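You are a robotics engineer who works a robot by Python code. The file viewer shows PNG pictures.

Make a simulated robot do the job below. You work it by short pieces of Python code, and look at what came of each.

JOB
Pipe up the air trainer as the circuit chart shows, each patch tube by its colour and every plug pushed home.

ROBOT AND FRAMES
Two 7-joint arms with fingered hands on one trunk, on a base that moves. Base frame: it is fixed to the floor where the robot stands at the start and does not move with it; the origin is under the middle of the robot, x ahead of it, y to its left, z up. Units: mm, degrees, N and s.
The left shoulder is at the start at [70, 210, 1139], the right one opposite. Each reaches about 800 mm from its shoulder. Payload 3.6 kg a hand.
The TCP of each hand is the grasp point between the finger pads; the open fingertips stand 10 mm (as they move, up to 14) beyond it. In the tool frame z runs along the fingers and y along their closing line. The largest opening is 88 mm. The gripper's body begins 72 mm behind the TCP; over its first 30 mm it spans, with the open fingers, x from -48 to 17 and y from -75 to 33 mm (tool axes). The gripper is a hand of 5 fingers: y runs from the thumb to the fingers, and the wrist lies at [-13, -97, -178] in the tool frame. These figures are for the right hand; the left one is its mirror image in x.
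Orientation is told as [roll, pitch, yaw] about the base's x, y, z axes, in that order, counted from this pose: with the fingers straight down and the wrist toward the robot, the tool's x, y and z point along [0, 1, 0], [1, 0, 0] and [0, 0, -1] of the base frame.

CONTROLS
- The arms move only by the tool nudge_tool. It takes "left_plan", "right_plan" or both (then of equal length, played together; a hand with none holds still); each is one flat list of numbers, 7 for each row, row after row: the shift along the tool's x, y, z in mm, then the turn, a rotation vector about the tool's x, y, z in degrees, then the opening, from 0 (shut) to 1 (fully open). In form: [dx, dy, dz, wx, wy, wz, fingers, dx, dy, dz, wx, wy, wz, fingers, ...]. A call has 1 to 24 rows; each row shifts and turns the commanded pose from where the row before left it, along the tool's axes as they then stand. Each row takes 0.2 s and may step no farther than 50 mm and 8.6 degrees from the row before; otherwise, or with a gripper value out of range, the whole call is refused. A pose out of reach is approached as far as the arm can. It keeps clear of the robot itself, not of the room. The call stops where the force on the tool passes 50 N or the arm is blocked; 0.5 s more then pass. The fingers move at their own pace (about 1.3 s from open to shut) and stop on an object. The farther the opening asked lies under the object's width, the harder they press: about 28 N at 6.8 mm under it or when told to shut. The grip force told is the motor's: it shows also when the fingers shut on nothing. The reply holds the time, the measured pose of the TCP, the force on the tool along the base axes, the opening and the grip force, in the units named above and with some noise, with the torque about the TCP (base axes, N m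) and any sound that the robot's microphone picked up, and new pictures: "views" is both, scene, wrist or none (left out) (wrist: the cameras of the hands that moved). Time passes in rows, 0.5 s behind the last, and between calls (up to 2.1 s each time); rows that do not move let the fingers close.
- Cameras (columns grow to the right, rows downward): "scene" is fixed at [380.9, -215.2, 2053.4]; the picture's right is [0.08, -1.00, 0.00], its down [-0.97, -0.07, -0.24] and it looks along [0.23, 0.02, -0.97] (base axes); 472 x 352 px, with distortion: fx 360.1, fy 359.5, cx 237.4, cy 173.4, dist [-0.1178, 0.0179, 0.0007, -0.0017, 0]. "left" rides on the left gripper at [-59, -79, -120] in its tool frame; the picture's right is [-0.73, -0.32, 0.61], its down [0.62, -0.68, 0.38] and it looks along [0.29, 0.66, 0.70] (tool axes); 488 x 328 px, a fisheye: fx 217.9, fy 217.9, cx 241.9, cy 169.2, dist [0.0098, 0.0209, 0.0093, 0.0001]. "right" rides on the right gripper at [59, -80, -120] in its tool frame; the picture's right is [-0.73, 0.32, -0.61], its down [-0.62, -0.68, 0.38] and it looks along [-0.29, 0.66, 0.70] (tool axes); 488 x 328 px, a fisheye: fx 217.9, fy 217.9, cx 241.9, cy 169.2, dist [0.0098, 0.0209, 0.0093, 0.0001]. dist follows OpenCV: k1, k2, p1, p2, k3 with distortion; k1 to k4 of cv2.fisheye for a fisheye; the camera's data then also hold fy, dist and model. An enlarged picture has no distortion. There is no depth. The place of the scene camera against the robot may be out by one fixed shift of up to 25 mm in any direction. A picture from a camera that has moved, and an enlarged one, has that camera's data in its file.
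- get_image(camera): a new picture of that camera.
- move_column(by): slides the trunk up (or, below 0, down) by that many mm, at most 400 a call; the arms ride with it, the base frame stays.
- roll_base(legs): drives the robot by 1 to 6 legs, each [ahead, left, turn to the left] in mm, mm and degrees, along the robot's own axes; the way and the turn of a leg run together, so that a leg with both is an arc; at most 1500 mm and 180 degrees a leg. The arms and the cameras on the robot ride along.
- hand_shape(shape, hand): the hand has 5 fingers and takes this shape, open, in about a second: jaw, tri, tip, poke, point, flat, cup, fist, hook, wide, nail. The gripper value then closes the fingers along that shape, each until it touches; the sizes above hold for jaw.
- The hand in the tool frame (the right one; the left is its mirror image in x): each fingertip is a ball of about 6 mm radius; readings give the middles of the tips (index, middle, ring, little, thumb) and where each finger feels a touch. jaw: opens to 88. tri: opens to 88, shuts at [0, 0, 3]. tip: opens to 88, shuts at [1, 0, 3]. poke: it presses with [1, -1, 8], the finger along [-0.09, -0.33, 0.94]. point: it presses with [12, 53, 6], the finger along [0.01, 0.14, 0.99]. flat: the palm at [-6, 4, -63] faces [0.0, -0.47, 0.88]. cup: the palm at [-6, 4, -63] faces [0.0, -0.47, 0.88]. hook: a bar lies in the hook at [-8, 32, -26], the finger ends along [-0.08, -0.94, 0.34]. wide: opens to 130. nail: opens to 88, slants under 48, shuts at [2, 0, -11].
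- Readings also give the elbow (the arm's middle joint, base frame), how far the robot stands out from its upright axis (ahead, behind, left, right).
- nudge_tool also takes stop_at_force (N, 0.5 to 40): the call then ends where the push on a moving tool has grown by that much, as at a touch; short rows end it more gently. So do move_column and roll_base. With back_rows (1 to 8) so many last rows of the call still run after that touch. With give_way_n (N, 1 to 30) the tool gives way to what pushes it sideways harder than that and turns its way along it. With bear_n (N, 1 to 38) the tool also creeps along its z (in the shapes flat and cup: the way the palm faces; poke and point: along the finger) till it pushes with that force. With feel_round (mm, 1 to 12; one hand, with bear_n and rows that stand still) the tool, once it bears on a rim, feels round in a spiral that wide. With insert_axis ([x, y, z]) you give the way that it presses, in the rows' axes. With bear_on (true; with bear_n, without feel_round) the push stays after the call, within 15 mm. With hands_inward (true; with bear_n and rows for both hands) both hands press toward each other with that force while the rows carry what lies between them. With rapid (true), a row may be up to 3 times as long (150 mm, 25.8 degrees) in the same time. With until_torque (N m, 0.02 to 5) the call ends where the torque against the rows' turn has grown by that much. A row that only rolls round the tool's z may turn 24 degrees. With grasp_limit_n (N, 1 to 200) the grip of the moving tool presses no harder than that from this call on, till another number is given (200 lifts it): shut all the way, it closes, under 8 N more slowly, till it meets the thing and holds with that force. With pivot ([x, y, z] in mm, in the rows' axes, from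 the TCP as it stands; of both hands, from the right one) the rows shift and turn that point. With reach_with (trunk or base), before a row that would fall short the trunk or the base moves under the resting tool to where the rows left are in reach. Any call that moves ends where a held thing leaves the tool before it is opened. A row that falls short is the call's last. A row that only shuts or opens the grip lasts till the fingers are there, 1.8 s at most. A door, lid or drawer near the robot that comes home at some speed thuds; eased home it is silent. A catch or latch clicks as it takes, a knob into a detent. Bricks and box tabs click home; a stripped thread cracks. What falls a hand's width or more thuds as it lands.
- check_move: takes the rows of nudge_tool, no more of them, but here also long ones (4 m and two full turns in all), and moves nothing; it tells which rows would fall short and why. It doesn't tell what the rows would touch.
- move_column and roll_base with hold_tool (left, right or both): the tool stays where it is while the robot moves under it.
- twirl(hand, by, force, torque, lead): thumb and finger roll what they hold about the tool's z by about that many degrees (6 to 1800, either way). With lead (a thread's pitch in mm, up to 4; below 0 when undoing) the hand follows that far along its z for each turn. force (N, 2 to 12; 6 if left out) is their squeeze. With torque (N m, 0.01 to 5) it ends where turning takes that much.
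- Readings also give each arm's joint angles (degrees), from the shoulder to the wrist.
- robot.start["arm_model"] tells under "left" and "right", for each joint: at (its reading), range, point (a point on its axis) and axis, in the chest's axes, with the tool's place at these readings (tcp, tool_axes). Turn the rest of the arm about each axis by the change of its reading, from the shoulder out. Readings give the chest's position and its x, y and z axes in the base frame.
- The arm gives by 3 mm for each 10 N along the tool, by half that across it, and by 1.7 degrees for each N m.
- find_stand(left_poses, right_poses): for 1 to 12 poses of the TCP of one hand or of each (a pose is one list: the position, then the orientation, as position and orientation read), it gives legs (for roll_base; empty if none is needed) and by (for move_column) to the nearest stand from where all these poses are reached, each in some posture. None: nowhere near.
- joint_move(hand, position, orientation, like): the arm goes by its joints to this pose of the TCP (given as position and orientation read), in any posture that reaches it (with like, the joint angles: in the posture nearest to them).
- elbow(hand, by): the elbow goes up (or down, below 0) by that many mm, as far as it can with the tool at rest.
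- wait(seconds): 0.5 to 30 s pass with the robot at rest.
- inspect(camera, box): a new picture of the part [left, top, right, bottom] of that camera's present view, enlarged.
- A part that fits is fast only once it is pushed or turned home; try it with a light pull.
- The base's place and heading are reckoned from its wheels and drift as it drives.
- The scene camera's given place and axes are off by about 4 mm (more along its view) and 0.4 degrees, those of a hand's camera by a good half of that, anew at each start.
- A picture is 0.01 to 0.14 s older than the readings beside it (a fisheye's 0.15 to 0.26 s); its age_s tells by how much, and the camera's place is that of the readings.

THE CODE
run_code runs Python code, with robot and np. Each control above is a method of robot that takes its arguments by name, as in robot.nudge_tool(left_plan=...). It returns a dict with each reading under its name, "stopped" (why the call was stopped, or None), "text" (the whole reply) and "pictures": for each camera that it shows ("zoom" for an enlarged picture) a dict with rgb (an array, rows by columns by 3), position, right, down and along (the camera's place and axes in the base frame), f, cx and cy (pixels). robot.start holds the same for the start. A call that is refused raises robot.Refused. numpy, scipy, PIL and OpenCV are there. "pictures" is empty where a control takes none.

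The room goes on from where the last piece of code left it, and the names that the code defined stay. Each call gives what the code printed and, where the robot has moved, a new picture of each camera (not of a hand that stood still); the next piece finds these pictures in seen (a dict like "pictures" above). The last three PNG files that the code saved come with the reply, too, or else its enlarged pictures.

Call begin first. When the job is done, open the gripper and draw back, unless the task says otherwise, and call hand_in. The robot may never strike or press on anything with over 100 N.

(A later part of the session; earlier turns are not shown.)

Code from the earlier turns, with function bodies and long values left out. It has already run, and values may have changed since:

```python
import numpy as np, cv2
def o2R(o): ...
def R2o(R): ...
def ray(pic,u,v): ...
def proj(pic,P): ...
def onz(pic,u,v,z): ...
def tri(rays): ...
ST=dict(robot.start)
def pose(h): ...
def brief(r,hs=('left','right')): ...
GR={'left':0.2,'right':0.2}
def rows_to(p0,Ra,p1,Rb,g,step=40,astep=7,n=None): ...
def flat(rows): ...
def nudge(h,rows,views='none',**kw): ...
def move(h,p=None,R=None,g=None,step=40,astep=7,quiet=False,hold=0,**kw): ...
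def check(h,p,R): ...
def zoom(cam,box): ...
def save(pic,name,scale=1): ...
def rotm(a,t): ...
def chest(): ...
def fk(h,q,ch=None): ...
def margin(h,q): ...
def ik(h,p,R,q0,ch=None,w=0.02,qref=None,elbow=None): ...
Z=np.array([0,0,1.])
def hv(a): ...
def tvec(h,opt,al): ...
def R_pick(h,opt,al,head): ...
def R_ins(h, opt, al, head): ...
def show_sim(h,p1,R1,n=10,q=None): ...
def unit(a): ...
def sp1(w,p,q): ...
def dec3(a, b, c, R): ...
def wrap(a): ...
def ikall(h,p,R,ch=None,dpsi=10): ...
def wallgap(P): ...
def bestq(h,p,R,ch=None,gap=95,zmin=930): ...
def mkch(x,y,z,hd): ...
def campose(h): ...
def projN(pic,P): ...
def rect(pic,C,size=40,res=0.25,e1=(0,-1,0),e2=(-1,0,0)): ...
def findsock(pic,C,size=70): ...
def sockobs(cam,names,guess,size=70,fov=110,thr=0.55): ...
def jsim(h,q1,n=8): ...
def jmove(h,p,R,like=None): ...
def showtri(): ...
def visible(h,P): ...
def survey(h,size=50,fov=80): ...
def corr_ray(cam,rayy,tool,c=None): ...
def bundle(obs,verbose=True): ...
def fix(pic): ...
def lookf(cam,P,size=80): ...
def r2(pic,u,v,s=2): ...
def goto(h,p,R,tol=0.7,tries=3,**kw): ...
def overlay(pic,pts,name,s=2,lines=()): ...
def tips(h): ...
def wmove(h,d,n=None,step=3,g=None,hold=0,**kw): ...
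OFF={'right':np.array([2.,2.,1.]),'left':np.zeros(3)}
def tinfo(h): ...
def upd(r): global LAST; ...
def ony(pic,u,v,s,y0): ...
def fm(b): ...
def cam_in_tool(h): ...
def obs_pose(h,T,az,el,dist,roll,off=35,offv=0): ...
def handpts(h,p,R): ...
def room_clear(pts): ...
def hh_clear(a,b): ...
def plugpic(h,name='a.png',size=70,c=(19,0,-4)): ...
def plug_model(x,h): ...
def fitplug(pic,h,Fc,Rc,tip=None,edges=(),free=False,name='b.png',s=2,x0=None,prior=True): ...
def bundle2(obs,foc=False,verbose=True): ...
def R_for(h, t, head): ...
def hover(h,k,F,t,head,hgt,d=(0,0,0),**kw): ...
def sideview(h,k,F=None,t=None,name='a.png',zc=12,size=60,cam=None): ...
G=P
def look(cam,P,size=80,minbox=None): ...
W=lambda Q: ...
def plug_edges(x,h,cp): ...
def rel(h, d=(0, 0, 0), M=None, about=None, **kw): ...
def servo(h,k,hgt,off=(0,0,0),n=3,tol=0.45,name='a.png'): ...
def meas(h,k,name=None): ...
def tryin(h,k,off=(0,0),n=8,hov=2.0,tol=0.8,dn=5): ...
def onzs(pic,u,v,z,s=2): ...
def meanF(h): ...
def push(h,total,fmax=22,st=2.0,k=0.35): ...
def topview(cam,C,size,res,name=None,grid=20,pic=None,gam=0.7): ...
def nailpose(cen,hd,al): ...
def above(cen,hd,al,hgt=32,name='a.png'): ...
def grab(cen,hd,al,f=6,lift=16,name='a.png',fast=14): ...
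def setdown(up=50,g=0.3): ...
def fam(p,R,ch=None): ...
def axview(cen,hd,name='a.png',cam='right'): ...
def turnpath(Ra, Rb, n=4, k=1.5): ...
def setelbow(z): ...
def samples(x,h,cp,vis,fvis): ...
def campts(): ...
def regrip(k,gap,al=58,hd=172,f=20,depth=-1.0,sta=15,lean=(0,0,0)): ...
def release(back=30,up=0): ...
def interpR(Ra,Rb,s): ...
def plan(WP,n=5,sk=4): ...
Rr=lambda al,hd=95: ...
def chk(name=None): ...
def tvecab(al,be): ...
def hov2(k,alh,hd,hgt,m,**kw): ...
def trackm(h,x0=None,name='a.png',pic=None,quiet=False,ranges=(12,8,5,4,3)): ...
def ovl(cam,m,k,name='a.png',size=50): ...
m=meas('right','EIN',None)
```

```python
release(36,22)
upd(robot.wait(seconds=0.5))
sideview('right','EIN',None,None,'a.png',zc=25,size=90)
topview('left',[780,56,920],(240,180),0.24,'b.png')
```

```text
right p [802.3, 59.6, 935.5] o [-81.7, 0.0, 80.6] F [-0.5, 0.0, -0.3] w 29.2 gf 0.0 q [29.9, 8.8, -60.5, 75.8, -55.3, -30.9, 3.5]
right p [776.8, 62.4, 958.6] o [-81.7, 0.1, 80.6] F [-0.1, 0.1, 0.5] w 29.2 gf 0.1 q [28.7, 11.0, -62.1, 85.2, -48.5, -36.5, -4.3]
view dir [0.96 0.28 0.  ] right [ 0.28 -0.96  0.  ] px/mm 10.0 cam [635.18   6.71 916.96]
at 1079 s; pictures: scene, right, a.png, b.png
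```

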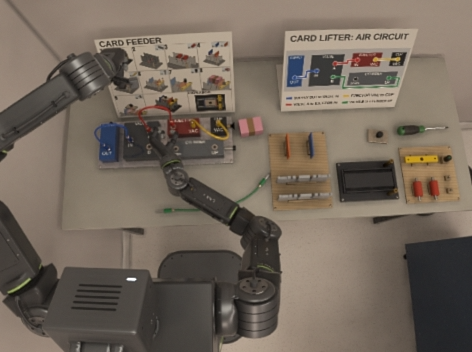

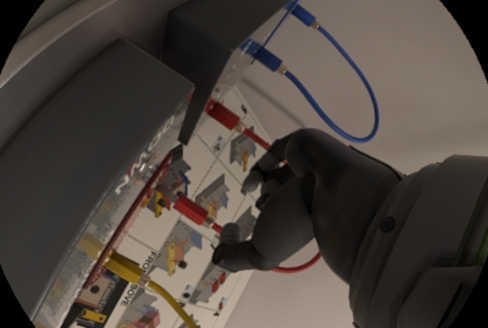

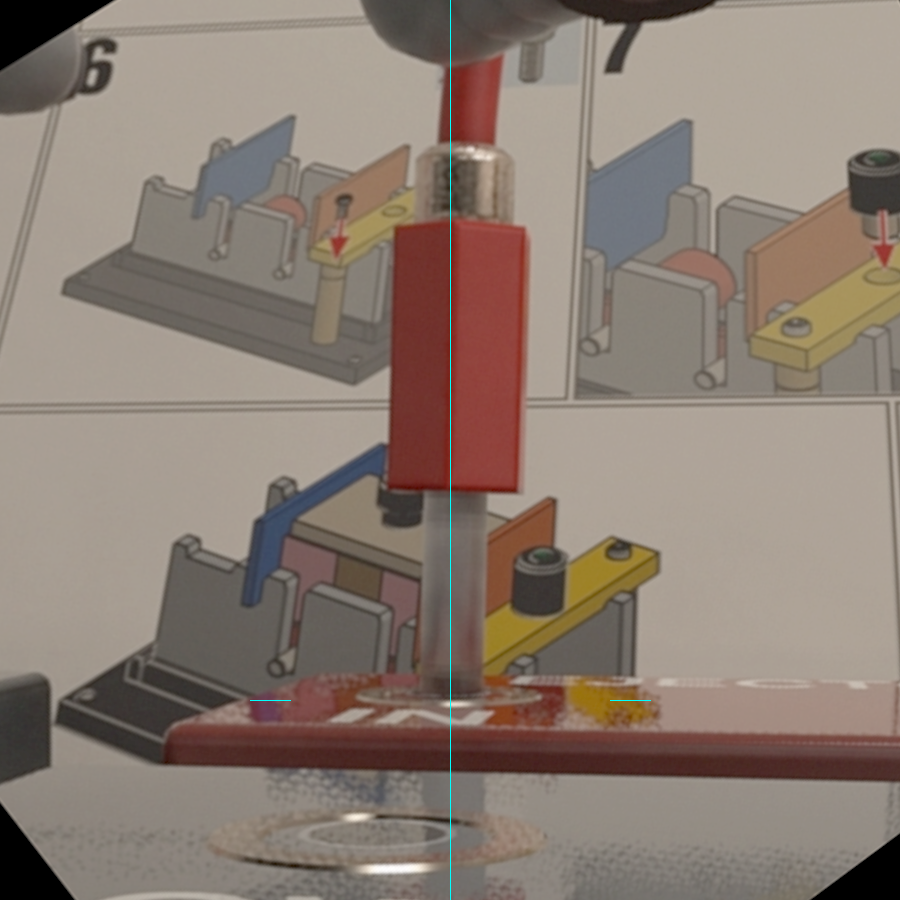

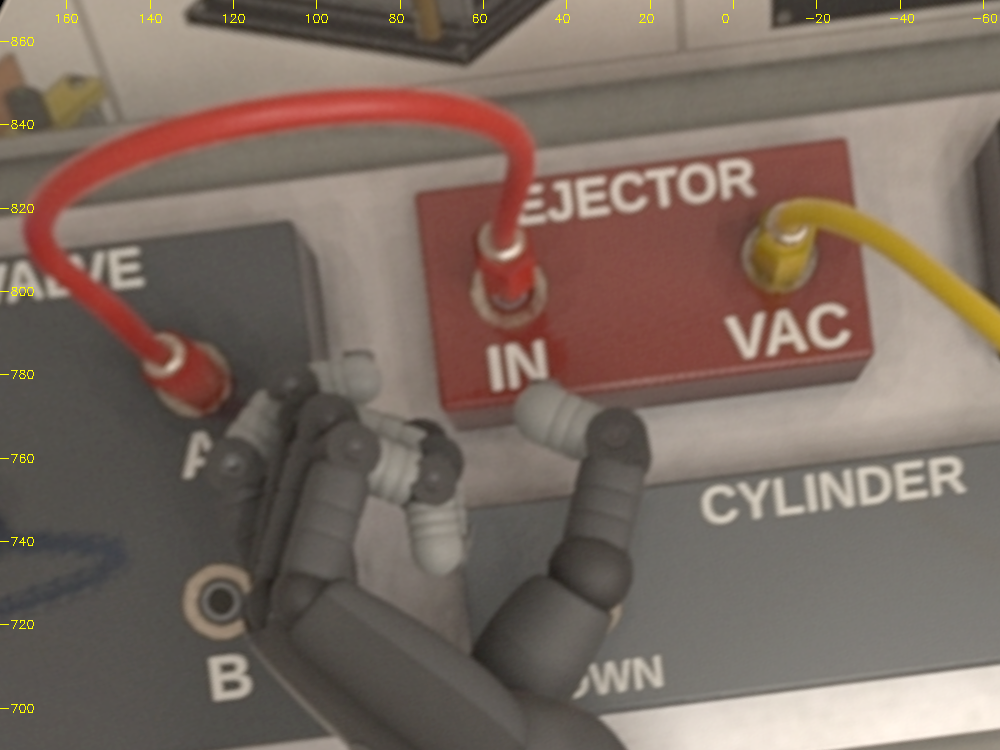

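```python
wmove('right',[-25,-14,8],step=7)
upd(robot.hand_shape(shape='tip',hand='right'));GR['right']=0.33
wmove('right',[0,0,0],n=1,hold=3)
Rg=R_ins('right','C',58,190)
pg=G['EIN']+Z*(20.5+31)-Rg@(np.array([0.3,-0.5,3.0])+OFF['right'])
print(pg,OFF)
goto('right',pg-32*Rg[:,2],Rg,tries=1,step=8,astep=5)
topview('left',[780,56,940],(240,180),0.24,'b.png')
```

```text
right p [750.9, 48.2, 966.3] o [-81.7, 0.0, 80.7] F [0.5, 0.0, 0.5] w 29.2 gf 0.0 q [25.7, 14.9, -62.6, 93.5, -47.0, -39.8, -7.3]
right p [750.9, 48.3, 966.2] o [-81.7, 0.0, 80.7] F [0.6, 0.4, -0.1] w 30.7 gf 0.0 q [25.7, 14.9, -62.6, 93.5, -47.0, -39.8, -7.2]
[799.99  55.38 955.02] {'right': array([1. , 0.3, 2. ]), 'left': array([0., 0., 0.])}
right p [774.8, 50.8, 971.2] o [-58.1, 0.0, 100.0] F [-0.3, -0.1, 0.1] w 30.9 gf 0.0 q [53.9, 27.4, -80.0, 93.6, 16.3, -26.7, -23.0]
   err [ 1.54  0.13 -0.77] elbow [528.0, -333.8, 1120.4] gap 801
at 1086 s; pictures: scene, right, b.png
```

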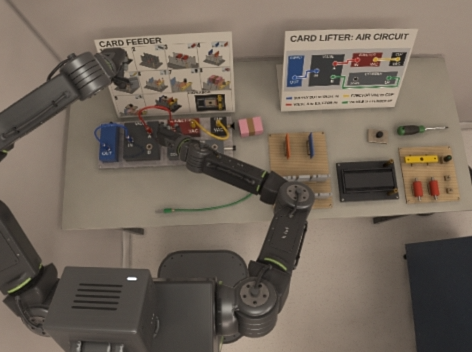

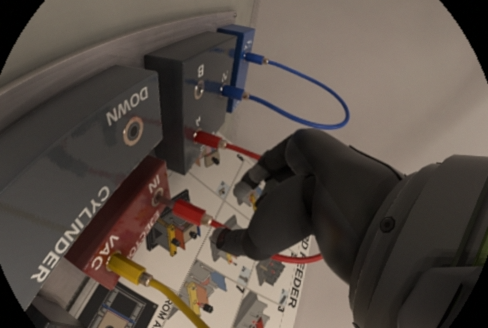

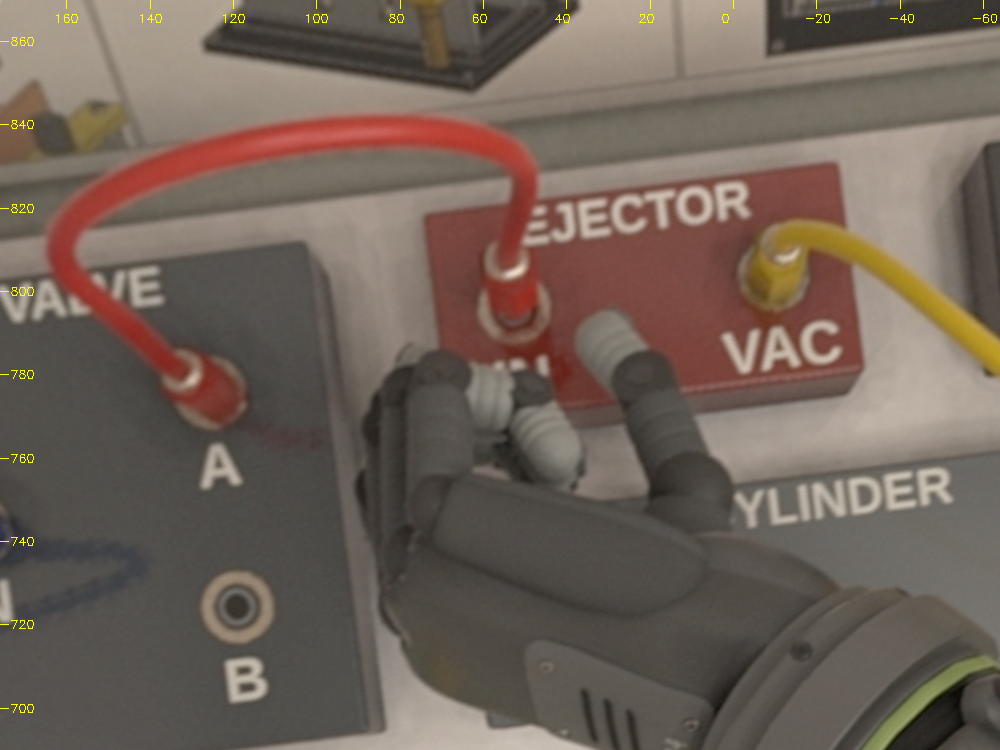

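```python
regrip('EIN',20.3,al=58,hd=190,sta=31,depth=3.0,f=14)
sideview('right','EIN',None,None,'a.png',zc=28,size=90)
print(ST['right_grip_width'],ST['right_finger_force'])
```

```text
right p [791.6, 53.8, 960.6] o [-58.1, 0.0, 100.0] F [-0.2, 0.6, 0.2] w 30.9 gf 0.0 q [55.0, 25.4, -81.2, 88.0, 17.9, -23.2, -24.0]
   err [-0.04 -0.11  0.48] elbow [531.9, -322.7, 1124.8] gap 790
right p [800.2, 54.7, 954.3] o [-58.0, 0.0, 99.9] F [-0.8, 0.3, 1.2] w 30.9 gf 0.0 q [55.6, 24.3, -82.0, 84.7, 18.7, -21.1, -24.5]
   err [ 0.21 -0.68 -0.52] elbow [536.6, -316.2, 1121.7] gap 784
   touch None tips [[0.3, 20.1, 2.9], [-0.2, -21.3, 1.6]]
right p [800.5, 54.3, 954.2] o [-58.0, 0.0, 100.0] F [0.7, 0.1, 1.3] w 7.4 gf 14.3 q [55.6, 24.3, -82.0, 84.6, 18.8, -20.9, -24.5]
   touch [[2.1, 3.8, 3.2], None, None, None, [-0.3, -6.1, 1.9]] tips [[1.3, 7.0, 3.2], [0.2, -10.4, 1.9]]
view dir [0.77 0.64 0.  ] right [ 0.64 -0.77  0.  ] px/mm 10.0 cam [680.25 -47.11 967.78]
7.4 14.3
at 1092 s; pictures: scene, right, a.png
```

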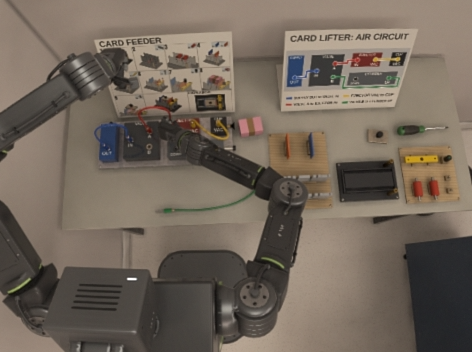

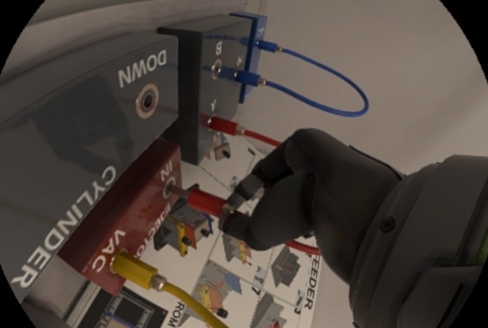

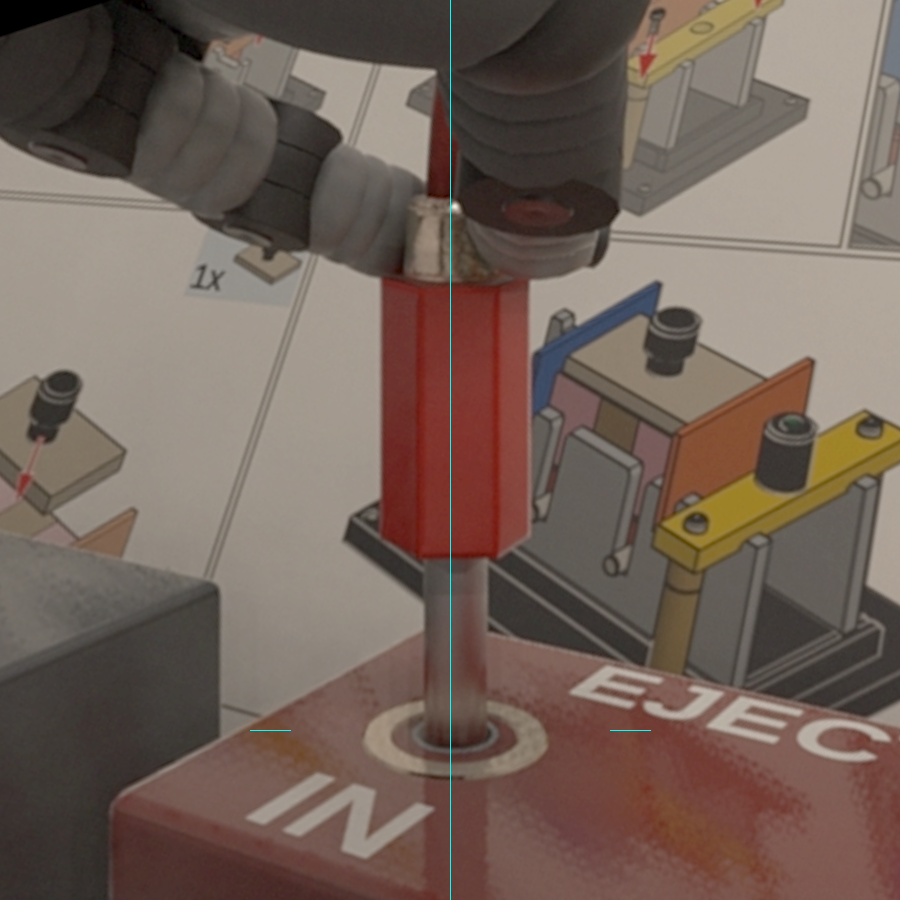

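```python
wmove('right',[0.8,-0.3,-0.5],n=1)
Fm=push('right',29,fmax=18.5,k=0.15)
sideview('right','EIN',None,None,'a.png',zc=22,size=90)
```

```text
right p [801.9, 54.3, 953.9] o [-58.0, 0.0, 100.0] F [-0.1, 0.7, 0.2] w 7.4 gf 14.6 q [55.8, 24.3, -82.1, 84.4, 19.1, -20.7, -24.5]
  z 953.6 [800.5  55.1] F [-0.1   0.39  2.37] w 7.4 
  z 951.1 [800.3  55.9] F [-0.52  0.68  3.89] w 7.4 
  z 949.9 [800.4  56.1] F [0.09 0.59 3.4 ] w 7.4 
  z 948.3 [800.3  54. ] F [-0.28  0.39  3.24] w 7.4 
  z 946.3 [800.4  55.1] F [0.31 0.99 3.65] w 7.4 
  z 945.1 [800.3  54.8] F [0.13 1.33 6.01] w 7.0 
  z 943.6 [800.6  55.4] F [-0.13  1.53  7.8 ] w 7.0 
  z 942.7 [801.   54.6] F [-0.36  1.44 10.41] w 7.0 
  z 940.7 [800.6  55.2] F [-0.27  1.1  12.63] w 7.0 
  z 938.1 [800.9  54.4] F [-0.15  1.1  10.2 ] w 6.9 
  z 935.5 [799.2  54.7] F [-0.05  1.38 10.21] w 6.9 
  z 934.5 [800.5  56. ] F [ 0.02  0.64 10.69] w 6.9 
   >> heard: snap
  z 933.0 [799.9  55.7] F [ 0.32  1.   10.47] w 6.9 
  z 932.2 [801.   55.8] F [ 1.04 -0.17 12.46] w 7.0 
  z 930.8 [799.6  56.3] F [ 1.15 -0.91 16.27] w 7.0 
  z 930.4 [799.5  56.3] F [ 1.6   0.12 19.73] w 7.0 
view dir [0.77 0.64 0.  ] right [ 0.64 -0.77  0.  ] px/mm 10.0 cam [679.35 -46.33 942.53]
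at 1107 s; pictures: scene, right, a.png
```

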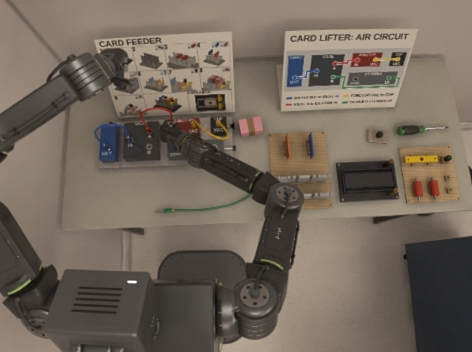

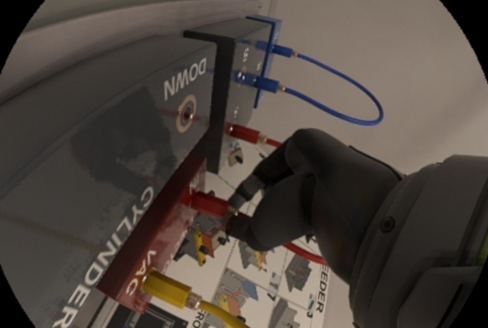

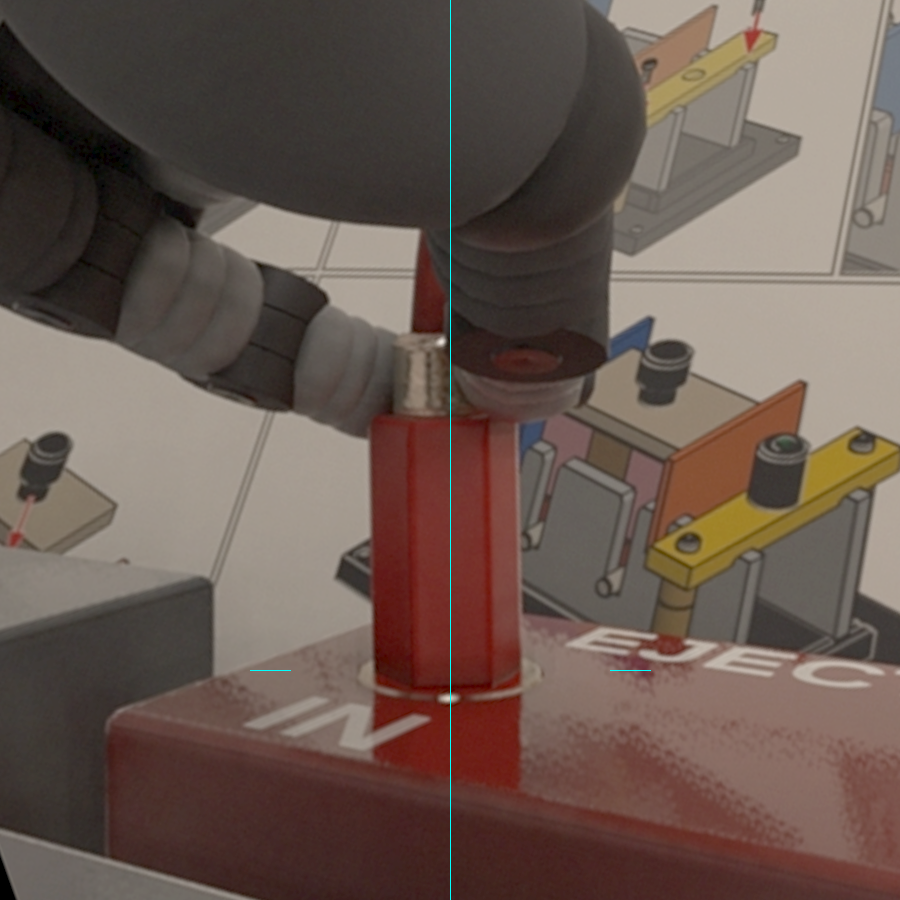

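```python
release(45,25)
wmove('right',[-60,-20,50],step=15)
sideview('right','EIN',None,None,'a.png',zc=22,size=90)
topview('left',[660,-60,857],(600,440),0.6,'b.png',grid=50)
print(ST['right_elbow'],ST['right_joint angles'])
```

```text
right p [790.2, 52.9, 931.6] o [-58.1, -0.1, 100.1] F [-0.6, 0.1, -0.6] w 28.6 gf 0.0 q [51.4, 24.0, -80.2, 84.1, 15.1, -20.1, -24.5]
right p [756.5, 46.9, 956.9] o [-58.1, -0.1, 99.9] F [1.1, 0.5, -0.7] w 28.7 gf 0.2 q [49.3, 28.4, -77.9, 96.4, 12.6, -27.9, -23.1]
right p [696.5, 28.9, 1007.3] o [-58.1, -0.1, 99.9] F [-0.4, -0.3, 0.1] w 28.7 gf 0.1 q [47.5, 35.7, -75.5, 116.6, 11.3, -40.6, -20.7]
view dir [0.87 0.5  0.  ] right [ 0.5  -0.87  0.  ] px/mm 10.0 cam [ 576.75  -74.32 1020.37]
[497.4, -375.9, 1108.5] [47.5, 35.7, -75.5, 116.6, 11.3, -40.6, -20.7]
at 1115 s; pictures: scene, right, a.png, b.png
```

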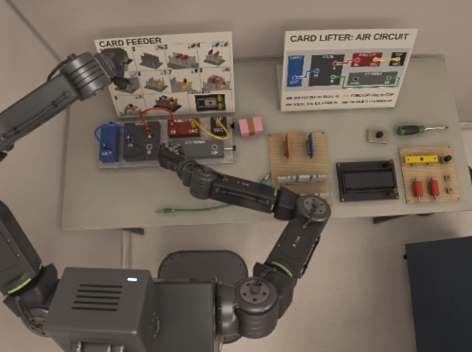

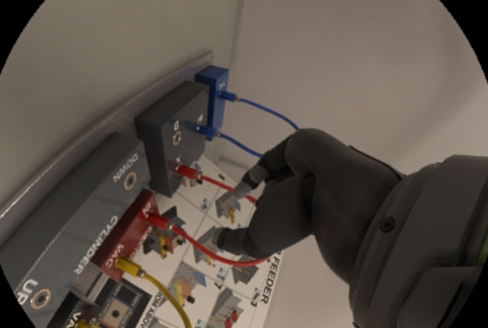

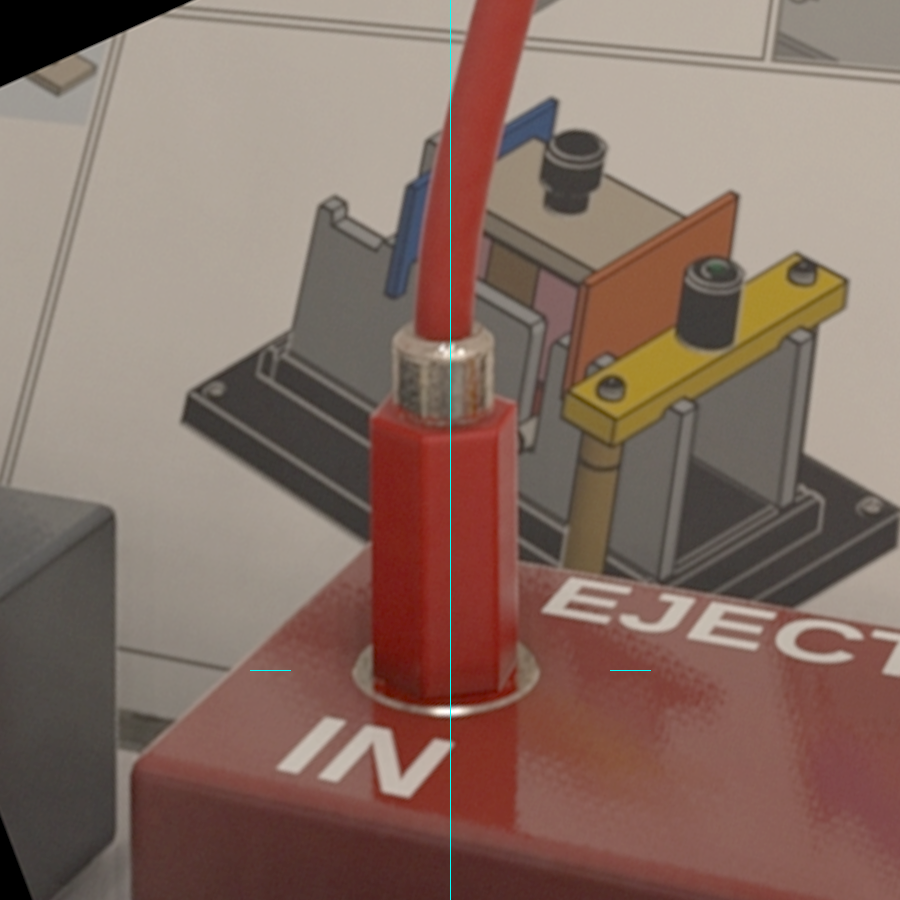

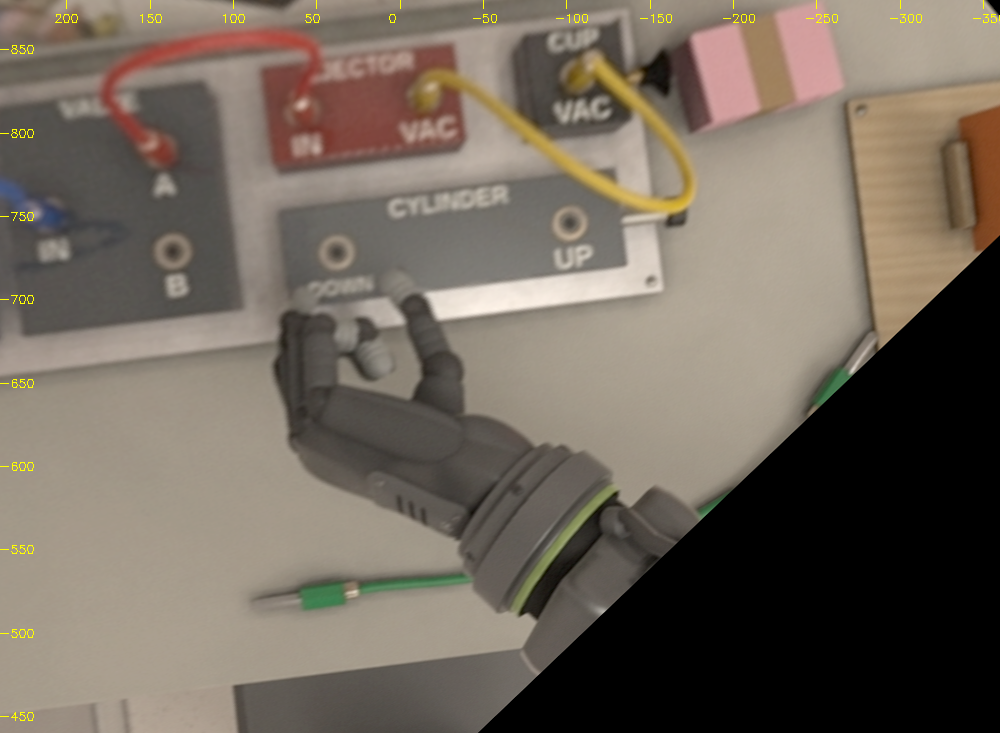

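```python
wmove('right',[-70,0,0],step=18)
upd(robot.hand_shape(shape='nail',hand='right'));GR['right']=0.3
cen=np.array([522.5,47.,857.]);hd=98
p,R=nailpose(cen,hd,82)
plan([(p+[0,0,90],R),(p+[0,0,30],R),(p+[0,170,20],R)],n=4,sk=6)
```

```text
right p [626.9, 25.8, 1007.1] o [-58.0, 0.0, 100.0] F [1.2, -0.6, 0.1] w 28.7 gf 0.0 q [40.7, 36.9, -76.9, 128.8, 1.4, -50.0, -16.7]
right hand would fall short: row 4, 5, 10, 11, 12 (row 4: the arm would meet the robot's body; short by 17.0 mm and 15.0 degrees; another posture of the arm reaches the last pose; with reach_with the robot looks for a place from which the rows are in reach)

[523.28  45.03 937.93] [8. 0. 8.] cam [ 433.9    77.48 1073.45] wrist [ 432.46   -5.75 1112.38]
    2 [-20. -18. -39. 125. -34. -79.  21.] [ 195. -140. 1007.]
    7 [ 108.  -15. -139.  125.   39.  -66.  163.] [ 558. -116. 1352.]
[523.28  45.03 877.93] [8. 0. 8.] cam [ 433.9    77.48 1013.45] wrist [ 432.46   -5.75 1052.38]
    3 [ -9.  -0. -47. 117. -26. -78.  43.] [ 252. -223.  978.]
    3 [-26. -19. -33. 117. -33. -64.  19.] [ 173. -136. 1017.]
    3 [  94.  -13. -143.  117.   31.  -70.  160.] [ 570. -126. 1281.]
[523.28 215.03 867.93] [8. 0. 8.] cam [ 433.9   247.48 1003.45] wrist [ 432.46  164.25 1042.38]
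    2 [  8. -20. -61.  80. -31. -77.  63.] [ 326. -106. 1010.]
    3 [  65.  -19. -116.   80.   30.  -78.  120.] [ 520.  -92. 1152.]
at 1118 s; pictures: scene, right
```

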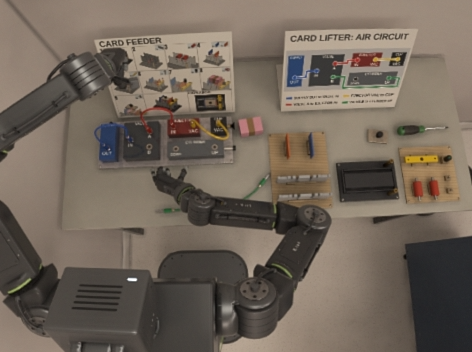

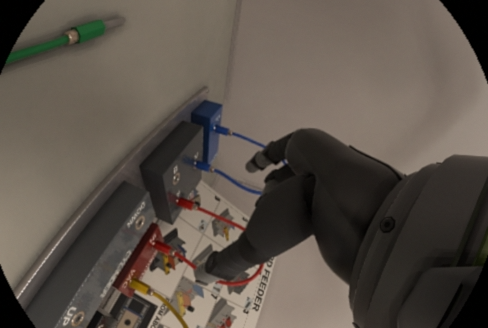

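```python
print(ST['right_joint angles'],ST['right_elbow'],ST.get('chest'))
print([k for k in ST.keys()])
for al,hd_ in((82,98),(75,98),(70,98)):
    p,R=nailpose(cen,hd_,al)
    s=ikall('right',p,R,None);s.sort(key=lambda a:a[2][2])
    print(al,hd_)
    for a in s[::2]: print('   ',int(a[0]),a[1].round(0),a[2].round(0))
```

```text
[40.8, 36.9, -76.9, 128.7, 1.4, -50.0, -16.7] [473.6, -386.1, 1091.1] None
['stopped', 'text', 'time', 'left_position', 'left_orientation', 'left_contact_force', 'left_ft_torque', 'left_grip_width', 'left_finger_force', 'left_shape', 'left_fingertips', 'left_joint angles', 'left_elbow', 'right_position', 'right_orientation', 'right_contact_force', 'right_ft_torque', 'right_grip_width', 'right_finger_force', 'right_shape', 'right_fingertips', 'right_joint angles', 'right_elbow', 'trunk travel left (down, up)', 'robot x, y, heading', 'stands out', 'chest position', 'chest axes', 'pictures', 'arm_model', 'left_mean force', 'right_mean force', "left joints allow a turn about the tool's z of", "right joints allow a turn about the tool's z of", 'the left forearm leant on something, up to 55 N', 'stops so far', 'stopped in row 4 (left hand)', 'the left forearm leant on something, up to 10 N', 'right hand out of reach, approached as far as the arm can', 'right_touch', 'stopped in row 9 (right hand)', 'stopped in row 13 (right hand)', 'stopped in row 7 (right hand)', 'left_touch', 'stopped in row 10 (right hand)', 'stopped in row 6 (right hand)', 'heard', 'stopped in row 16 (right hand)', 'stopped in row 15 (right hand)', 'stopped in row 4 (right hand)', 'stopped in row 3 (right hand)', 'stopped in row 8 (right hand)', 'stopped in row 23 (right hand)', 'stopped in row 14 (right hand)', 'stopped in row 22 (right hand)', 'stopped in row 5 (right hand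)']
82 98
    6 [ -7.   4. -50. 112. -25. -74.  50.] [ 268. -243.  976.]
    3 [ -0.   9. -56. 112. -21. -78.  58.] [ 303. -264.  977.]
    10 [-12.  -1. -44. 112. -28. -70.  42.] [ 236. -218.  980.]
    0 [  7.  13. -64. 112. -18. -80.  66.] [ 339. -280.  983.]
    14 [-18.  -8. -38. 112. -30. -66.  34.] [ 209. -191.  990.]
    8 [-23. -14. -33. 112. -32. -62.  26.] [ 185. -161. 1003.]
    1 [-27. -21. -29. 112. -33. -57.  18.] [ 167. -130. 1022.]
    0 [  71.    6. -128.  112.   18.  -80.  133.] [ 568. -222. 1164.]
    3 [  77.    1. -134.  112.   21.  -78.  141.] [ 576. -195. 1193.]
    6 [  82.   -5. -140.  112.   25.  -74.  150.] [ 577. -165. 1221.]
    2 [  87.  -12. -145.  112.   28.  -71.  158.] [ 571. -134. 1246.]
75 98
    13 [ -9.   5. -46. 114. -20. -67.  50.] [ 256. -253.  977.]
    10 [ -3.  11. -53. 114. -18. -70.  59.] [ 289. -276.  977.]
    16 [-15.  -1. -40. 114. -21. -64.  41.] [ 225. -226.  982.]
    8 [  4.  15. -60. 114. -15. -73.  67.] [ 325. -294.  983.]
    6 [ -20.   -7.  -35.  114.  158.   61. -148.] [ 199. -196.  991.]
    8 [-24. -14. -30. 114. -23. -58.  23.] [ 178. -164. 1005.]
    4 [ 20.  21. -77. 114. -10. -76.  85.] [ 400. -315. 1008.]
    1 [ -28.  -21.  -25.  114.  157.   55. -166.] [ 162. -131. 1024.]
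    2 [ 37.  22. -95. 114.  -3. -78. 102.] [ 470. -314. 1048.]
    2 [  54.   19. -112.  114.    4.  -78.  119.] [ 528. -289. 1100.]
    5 [  69.   10. -128.  114.   10.  -76.  137.] [ 566. -246. 1157.]
    6 [  81.   -1. -140.  114.   16.  -72.  154.] [ 580. -187. 1212.]
    1 [  86.   -8. -146.  114. -162.   70.  -17.] [ 577. -155. 1237.]
70 98
    16 [ -5.  12. -50. 114. -15. -65.  58.] [ 279. -283.  978.]
    14 [  1.  17. -57. 114. -13. -67.  68.] [ 314. -303.  983.]
    0 [ -17.   -0.  -37.  114.  164.   60. -140.] [ 217. -230.  983.]
    15 [-21.  -7. -32. 114. -16. -58.  30.] [ 192. -198.  993.]
    10 [ 17.  23. -74. 114. -10. -70.  86.] [ 389. -327. 1007.]
    9 [ 26.  25. -84. 114.  -8. -71.  95.] [ 426. -331. 1024.]
    8 [ 35.  25. -93. 114.  -5. -72. 104.] [ 461. -328. 1046.]
    7 [  53.   22. -112.  114.   -0.  -73.  122.] [ 521. -306. 1096.]
    8 [  68.   13. -128.  114.    5.  -73.  140.] [ 562. -262. 1152.]
    6 [  79.    2. -141.  114.    9.  -70.  158.] [ 580. -203. 1205.]
at 1118 s; pictures: none, as the robot has not moved
```

```python
print(ST['trunk travel left (down, up)'],ST['chest position'])
setelbow(1160)
for al in (74,77):
    p,R=nailpose(cen,98,al)
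    plan([(p+[50,0,90],R),(p+[0,0,30],R),(p,R),(p+[0,150,20],R)],n=5,sk=60)
```

```text
[-820.0, 120.0] [196.9, -40.0, 1283.4]
   elbow [528.0, -380.2, 1159.6] [62.8, 37.3, -100.0, 128.8, -6.5, -50.9, 7.4]
every row is in reach

[573.1   46.3  937.73] [16.  0.  8.] cam [ 486.4    59.64 1078.13] wrist [ 485.61  -28.16 1105.25]
    1 [-10. -14. -32. 122. -18. -79.  24.] [ 250. -156.  988.]
[523.1   46.3  877.73] [16.  0.  8.] cam [ 436.4    59.64 1018.13] wrist [ 435.61  -28.16 1045.25]
    7 [ -6.   7. -48. 119. -18. -74.  52.] [ 271. -259.  975.]
[523.1   46.3  847.73] [16.  0.  8.] cam [436.4   59.64 988.13] wrist [ 435.61  -28.16 1015.25]
    14 [-10.   6. -46. 114. -19. -67.  50.] [ 254. -254.  976.]
[523.1  196.3  867.73] [16.  0.  8.] cam [ 436.4   209.64 1008.13] wrist [ 435.61  121.84 1035.25]
    6 [  9. -11. -63.  90. -23. -74.  68.] [ 338. -150.  993.]
every row is in reach

[573.17  45.82 937.78] [13.  0.  8.] cam [ 485.45   66.41 1076.67] wrist [ 484.45  -19.87 1108.29]
    0 [ -9. -14. -33. 121. -22. -81.  24.] [ 253. -153.  988.]
[523.17  45.82 877.78] [13.  0.  8.] cam [ 435.45   66.41 1016.67] wrist [ 434.45  -19.87 1048.29]
    4 [ -5.   7. -50. 119. -20. -77.  51.] [ 277. -255.  974.]
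[523.17  45.82 847.78] [13.  0.  8.] cam [435.45  66.41 986.67] wrist [ 434.45  -19.87 1018.29]
    11 [ -8.   5. -47. 114. -21. -70.  50.] [ 260. -250.  975.]
[523.17 195.82 867.78] [13.  0.  8.] cam [ 435.45  216.41 1006.67] wrist [ 434.45  130.13 1038.29]
    7 [  4. -16. -59.  89. -29. -74.  61.] [ 312. -131.  995.]
at 1122 s; pictures: scene
```

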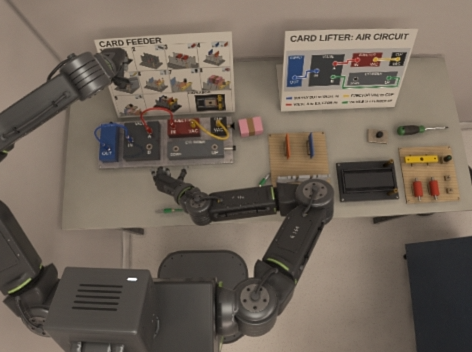

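```python
p,R=nailpose(cen,98,77)
goto('right',p+[50,0,90],R,tries=1,step=14,astep=6)
z=above(cen,98,77)
```

```text
right p [570.8, 47.6, 938.7] o [12.9, 0.1, 8.1] F [0.9, 0.5, 0.6] w 27.0 gf 0.1 q [81.6, 15.1, -117.9, 121.6, 25.9, -76.7, 127.1]
   err [-2.37  1.78  0.92] elbow [584.6, -266.9, 1223.6] gap 740
right p [522.7, 45.5, 880.6] o [12.9, 0.1, 8.0] F [-0.3, -0.2, -1.0] w 27.0 gf 0.0 q [72.0, 10.8, -124.2, 119.3, 15.4, -81.0, 133.5]
   err [-0.47 -0.32  0.82] elbow [572.7, -248.5, 1171.9] gap 720
at 1131 s; pictures: scene, right, a.png
```

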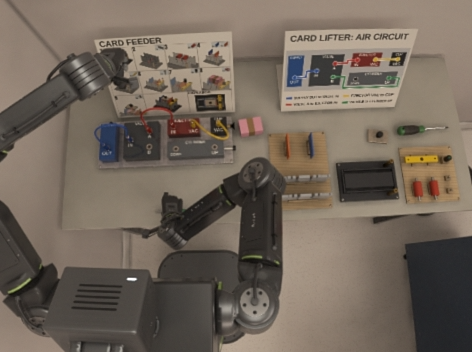

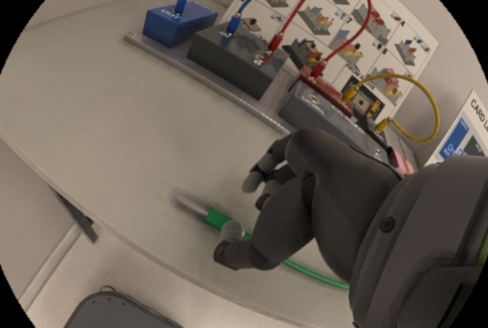

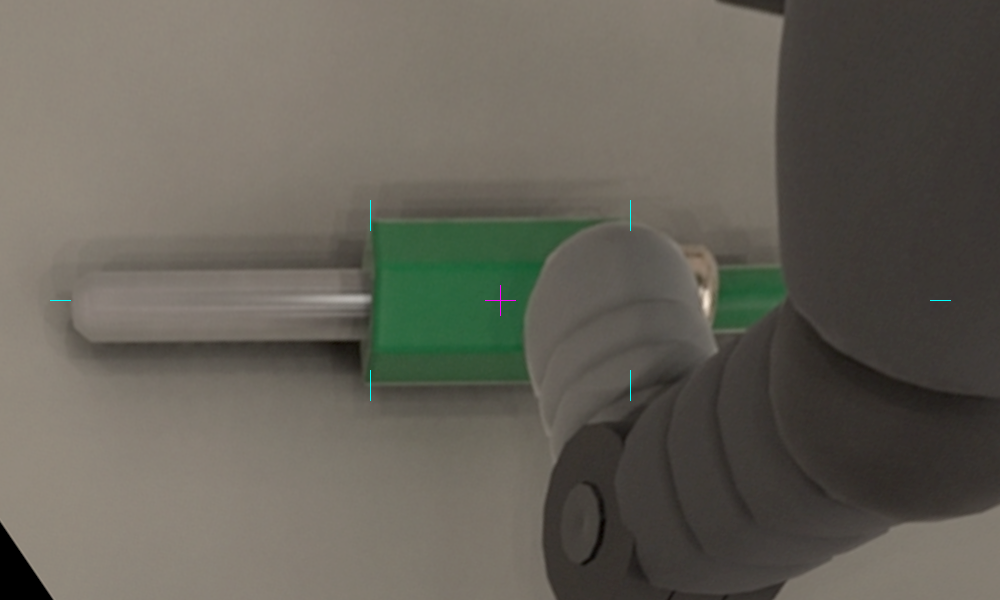

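```python
ok=grab(cen+np.array([0,-0.2,0]),98.6,77,f=6.5)
print(ok,ST['right_finger_force'],ST['right_grip_width'])
```

```text
right p [523.4, 44.3, 862.8] o [12.8, -0.3, 8.7] F [-0.4, -0.9, -0.1] w 27.0 gf 0.1 q [69.9, 10.8, -125.4, 116.5, 12.7, -79.2, 133.2]
   err [ 0.22 -1.33  1.02] elbow [568.1, -247.4, 1159.6] gap 719
right p [522.8, 46.1, 845.4] o [12.8, -0.3, 8.7] F [0.5, -1.2, 1.2] w 27.9 gf 0.2 q [62.8, 13.3, -121.4, 113.2, 8.5, -78.6, 127.6]
STOPPED stopped in row 16 (right hand): the force on the tool changed by as much as was asked; the commanded pose now lies on the row's line, as far along as the tool got
   touch [None, [-9.7, 2.6, -19.9], None, None, None] tips [[1.4, 19.7, -11.4], [1.7, -19.6, -11.6]]
   vs plan [-0.38  0.47 -2.38]
right p [522.3, 45.2, 845.1] o [12.9, -0.3, 8.7] F [0.5, -1.1, 4.1] w 10.8 gf 6.6 q [62.6, 13.3, -121.4, 113.1, 8.3, -78.5, 127.5]
   touch [[2.5, 7.1, -11.1], None, None, None, [1.4, -8.5, -10.0]] tips [[3.8, 10.0, -11.4], [1.7, -13.5, -12.1]]
right p [522.9, 45.5, 860.1] o [12.8, -0.3, 8.6] F [-1.1, -0.5, 0.7] w 9.6 gf 6.3 q [63.8, 14.0, -120.0, 115.8, 9.7, -80.3, 126.6]
   touch [[3.9, 4.6, -11.5], None, None, None, [2.0, -9.0, -10.0]] tips [[3.2, 9.0, -10.9], [1.4, -12.3, -10.9]]
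True 6.3 9.6
at 1139 s; pictures: scene, right, a.png
```

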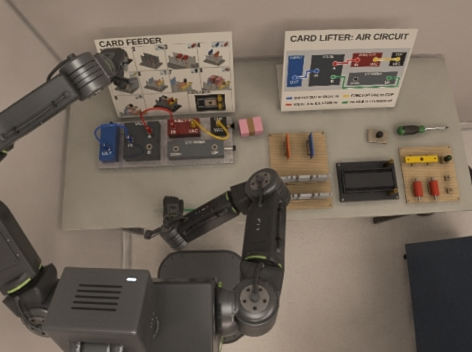

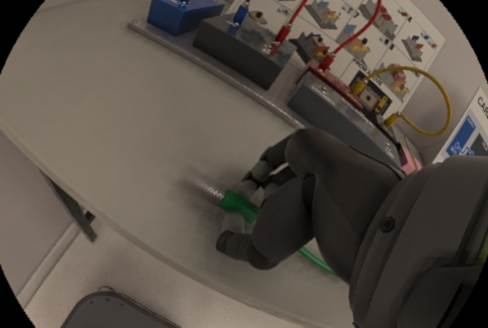

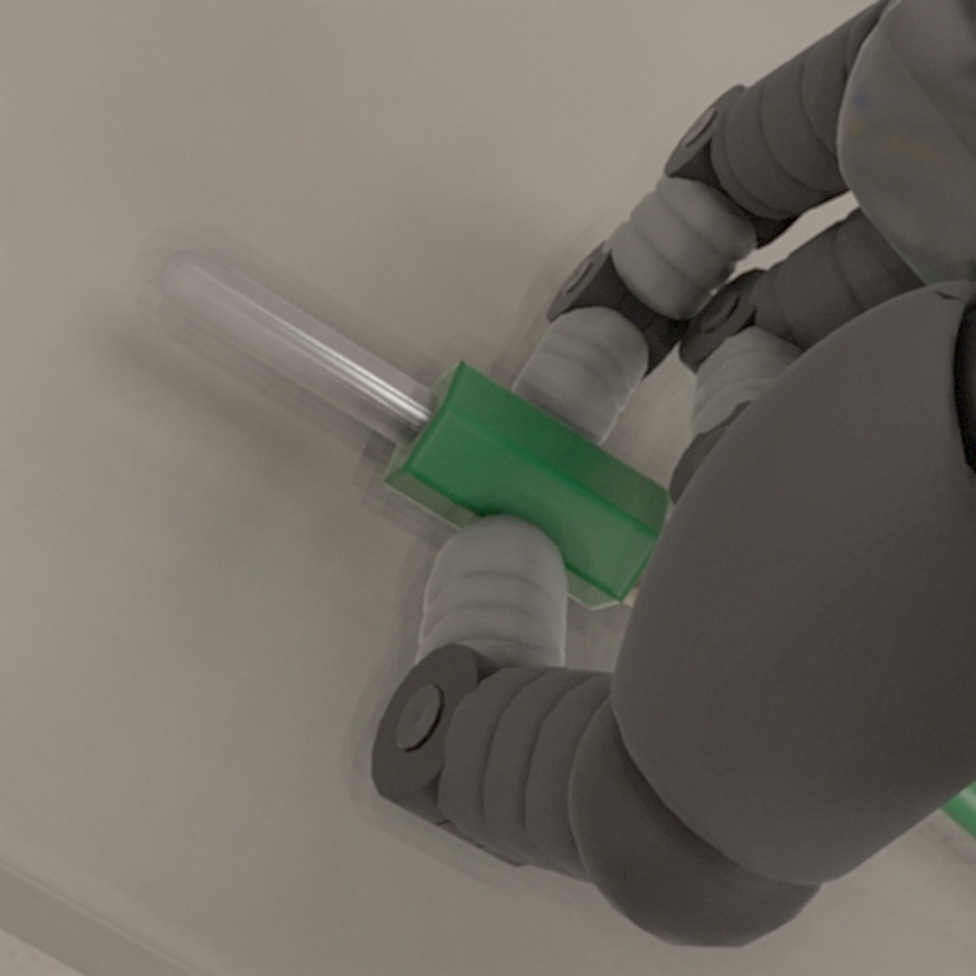

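```python
p,R=pose('right')
plan([(p+[0,80,8],R),(p+[0,170,8],R)],n=5,sk=60)
wmove('right',[0,70,8],step=10)
print(ST['right_finger_force'],ST['right_grip_width'],ST['right_elbow'])
topview('scene',[620,-60,857],(700,400),0.7,'b.png',grid=50)
```

```text
every row is in reach

[522.9 125.5 868.1] [12.8 -0.3  8.6] cam [ 434.18  145.53 1006.43] wrist [ 433.9    59.33 1038.29]
    4 [  3.  -3. -59. 104. -23. -77.  60.] [ 311. -199.  979.]
[522.9 215.5 868.1] [12.8 -0.3  8.6] cam [ 434.18  235.53 1006.43] wrist [ 433.9   149.33 1038.29]
    4 [  6. -18. -60.  84. -30. -73.  63.] [ 318. -117. 1003.]
right p [523.9, 117.8, 867.7] o [12.8, -0.3, 8.6] F [0.5, 0.3, -0.5] w 9.5 gf 6.8 q [63.2, 2.0, -115.9, 105.3, 16.2, -81.0, 124.7]
6.8 9.5 [550.2, -199.0, 1133.9]
at 1141 s; pictures: scene, right, b.png
```

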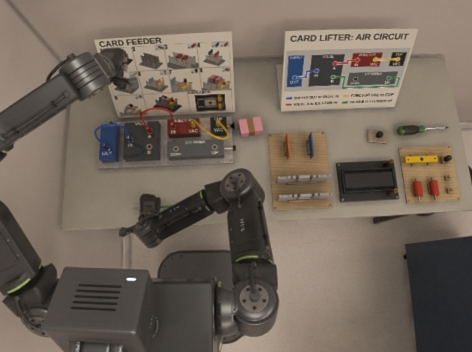

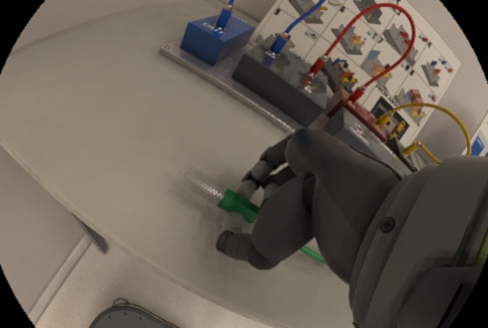

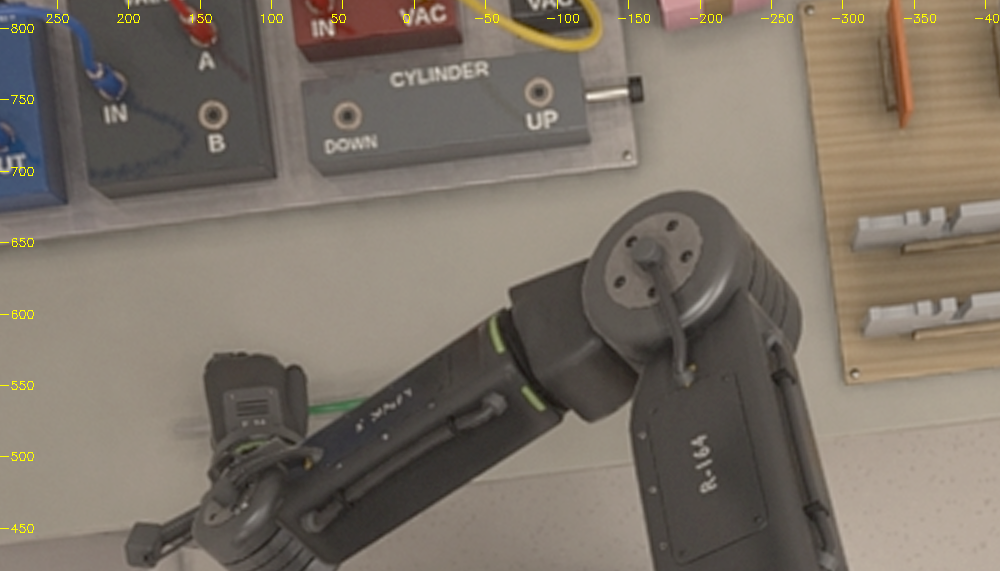

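```python
wmove('right',[-3,100,0],step=10)
print(ST['right_finger_force'],ST['right_grip_width'],ST['right_elbow'])
topview('scene',[620,0,857],(700,400),0.7,'b.png',grid=50)
topview('left',[620,0,857],(700,400),0.7,'c.png',grid=50)
```

```text
right p [520.8, 216.7, 868.2] o [12.7, -0.2, 8.7] F [-0.8, 0.0, -0.5] w 7.8 gf 6.8 q [50.3, -11.6, -103.0, 83.7, 12.2, -80.3, 109.5]
6.8 7.8 [496.6, -131.1, 1089.1]
at 1144 s; pictures: scene, right, b.png, c.png
```

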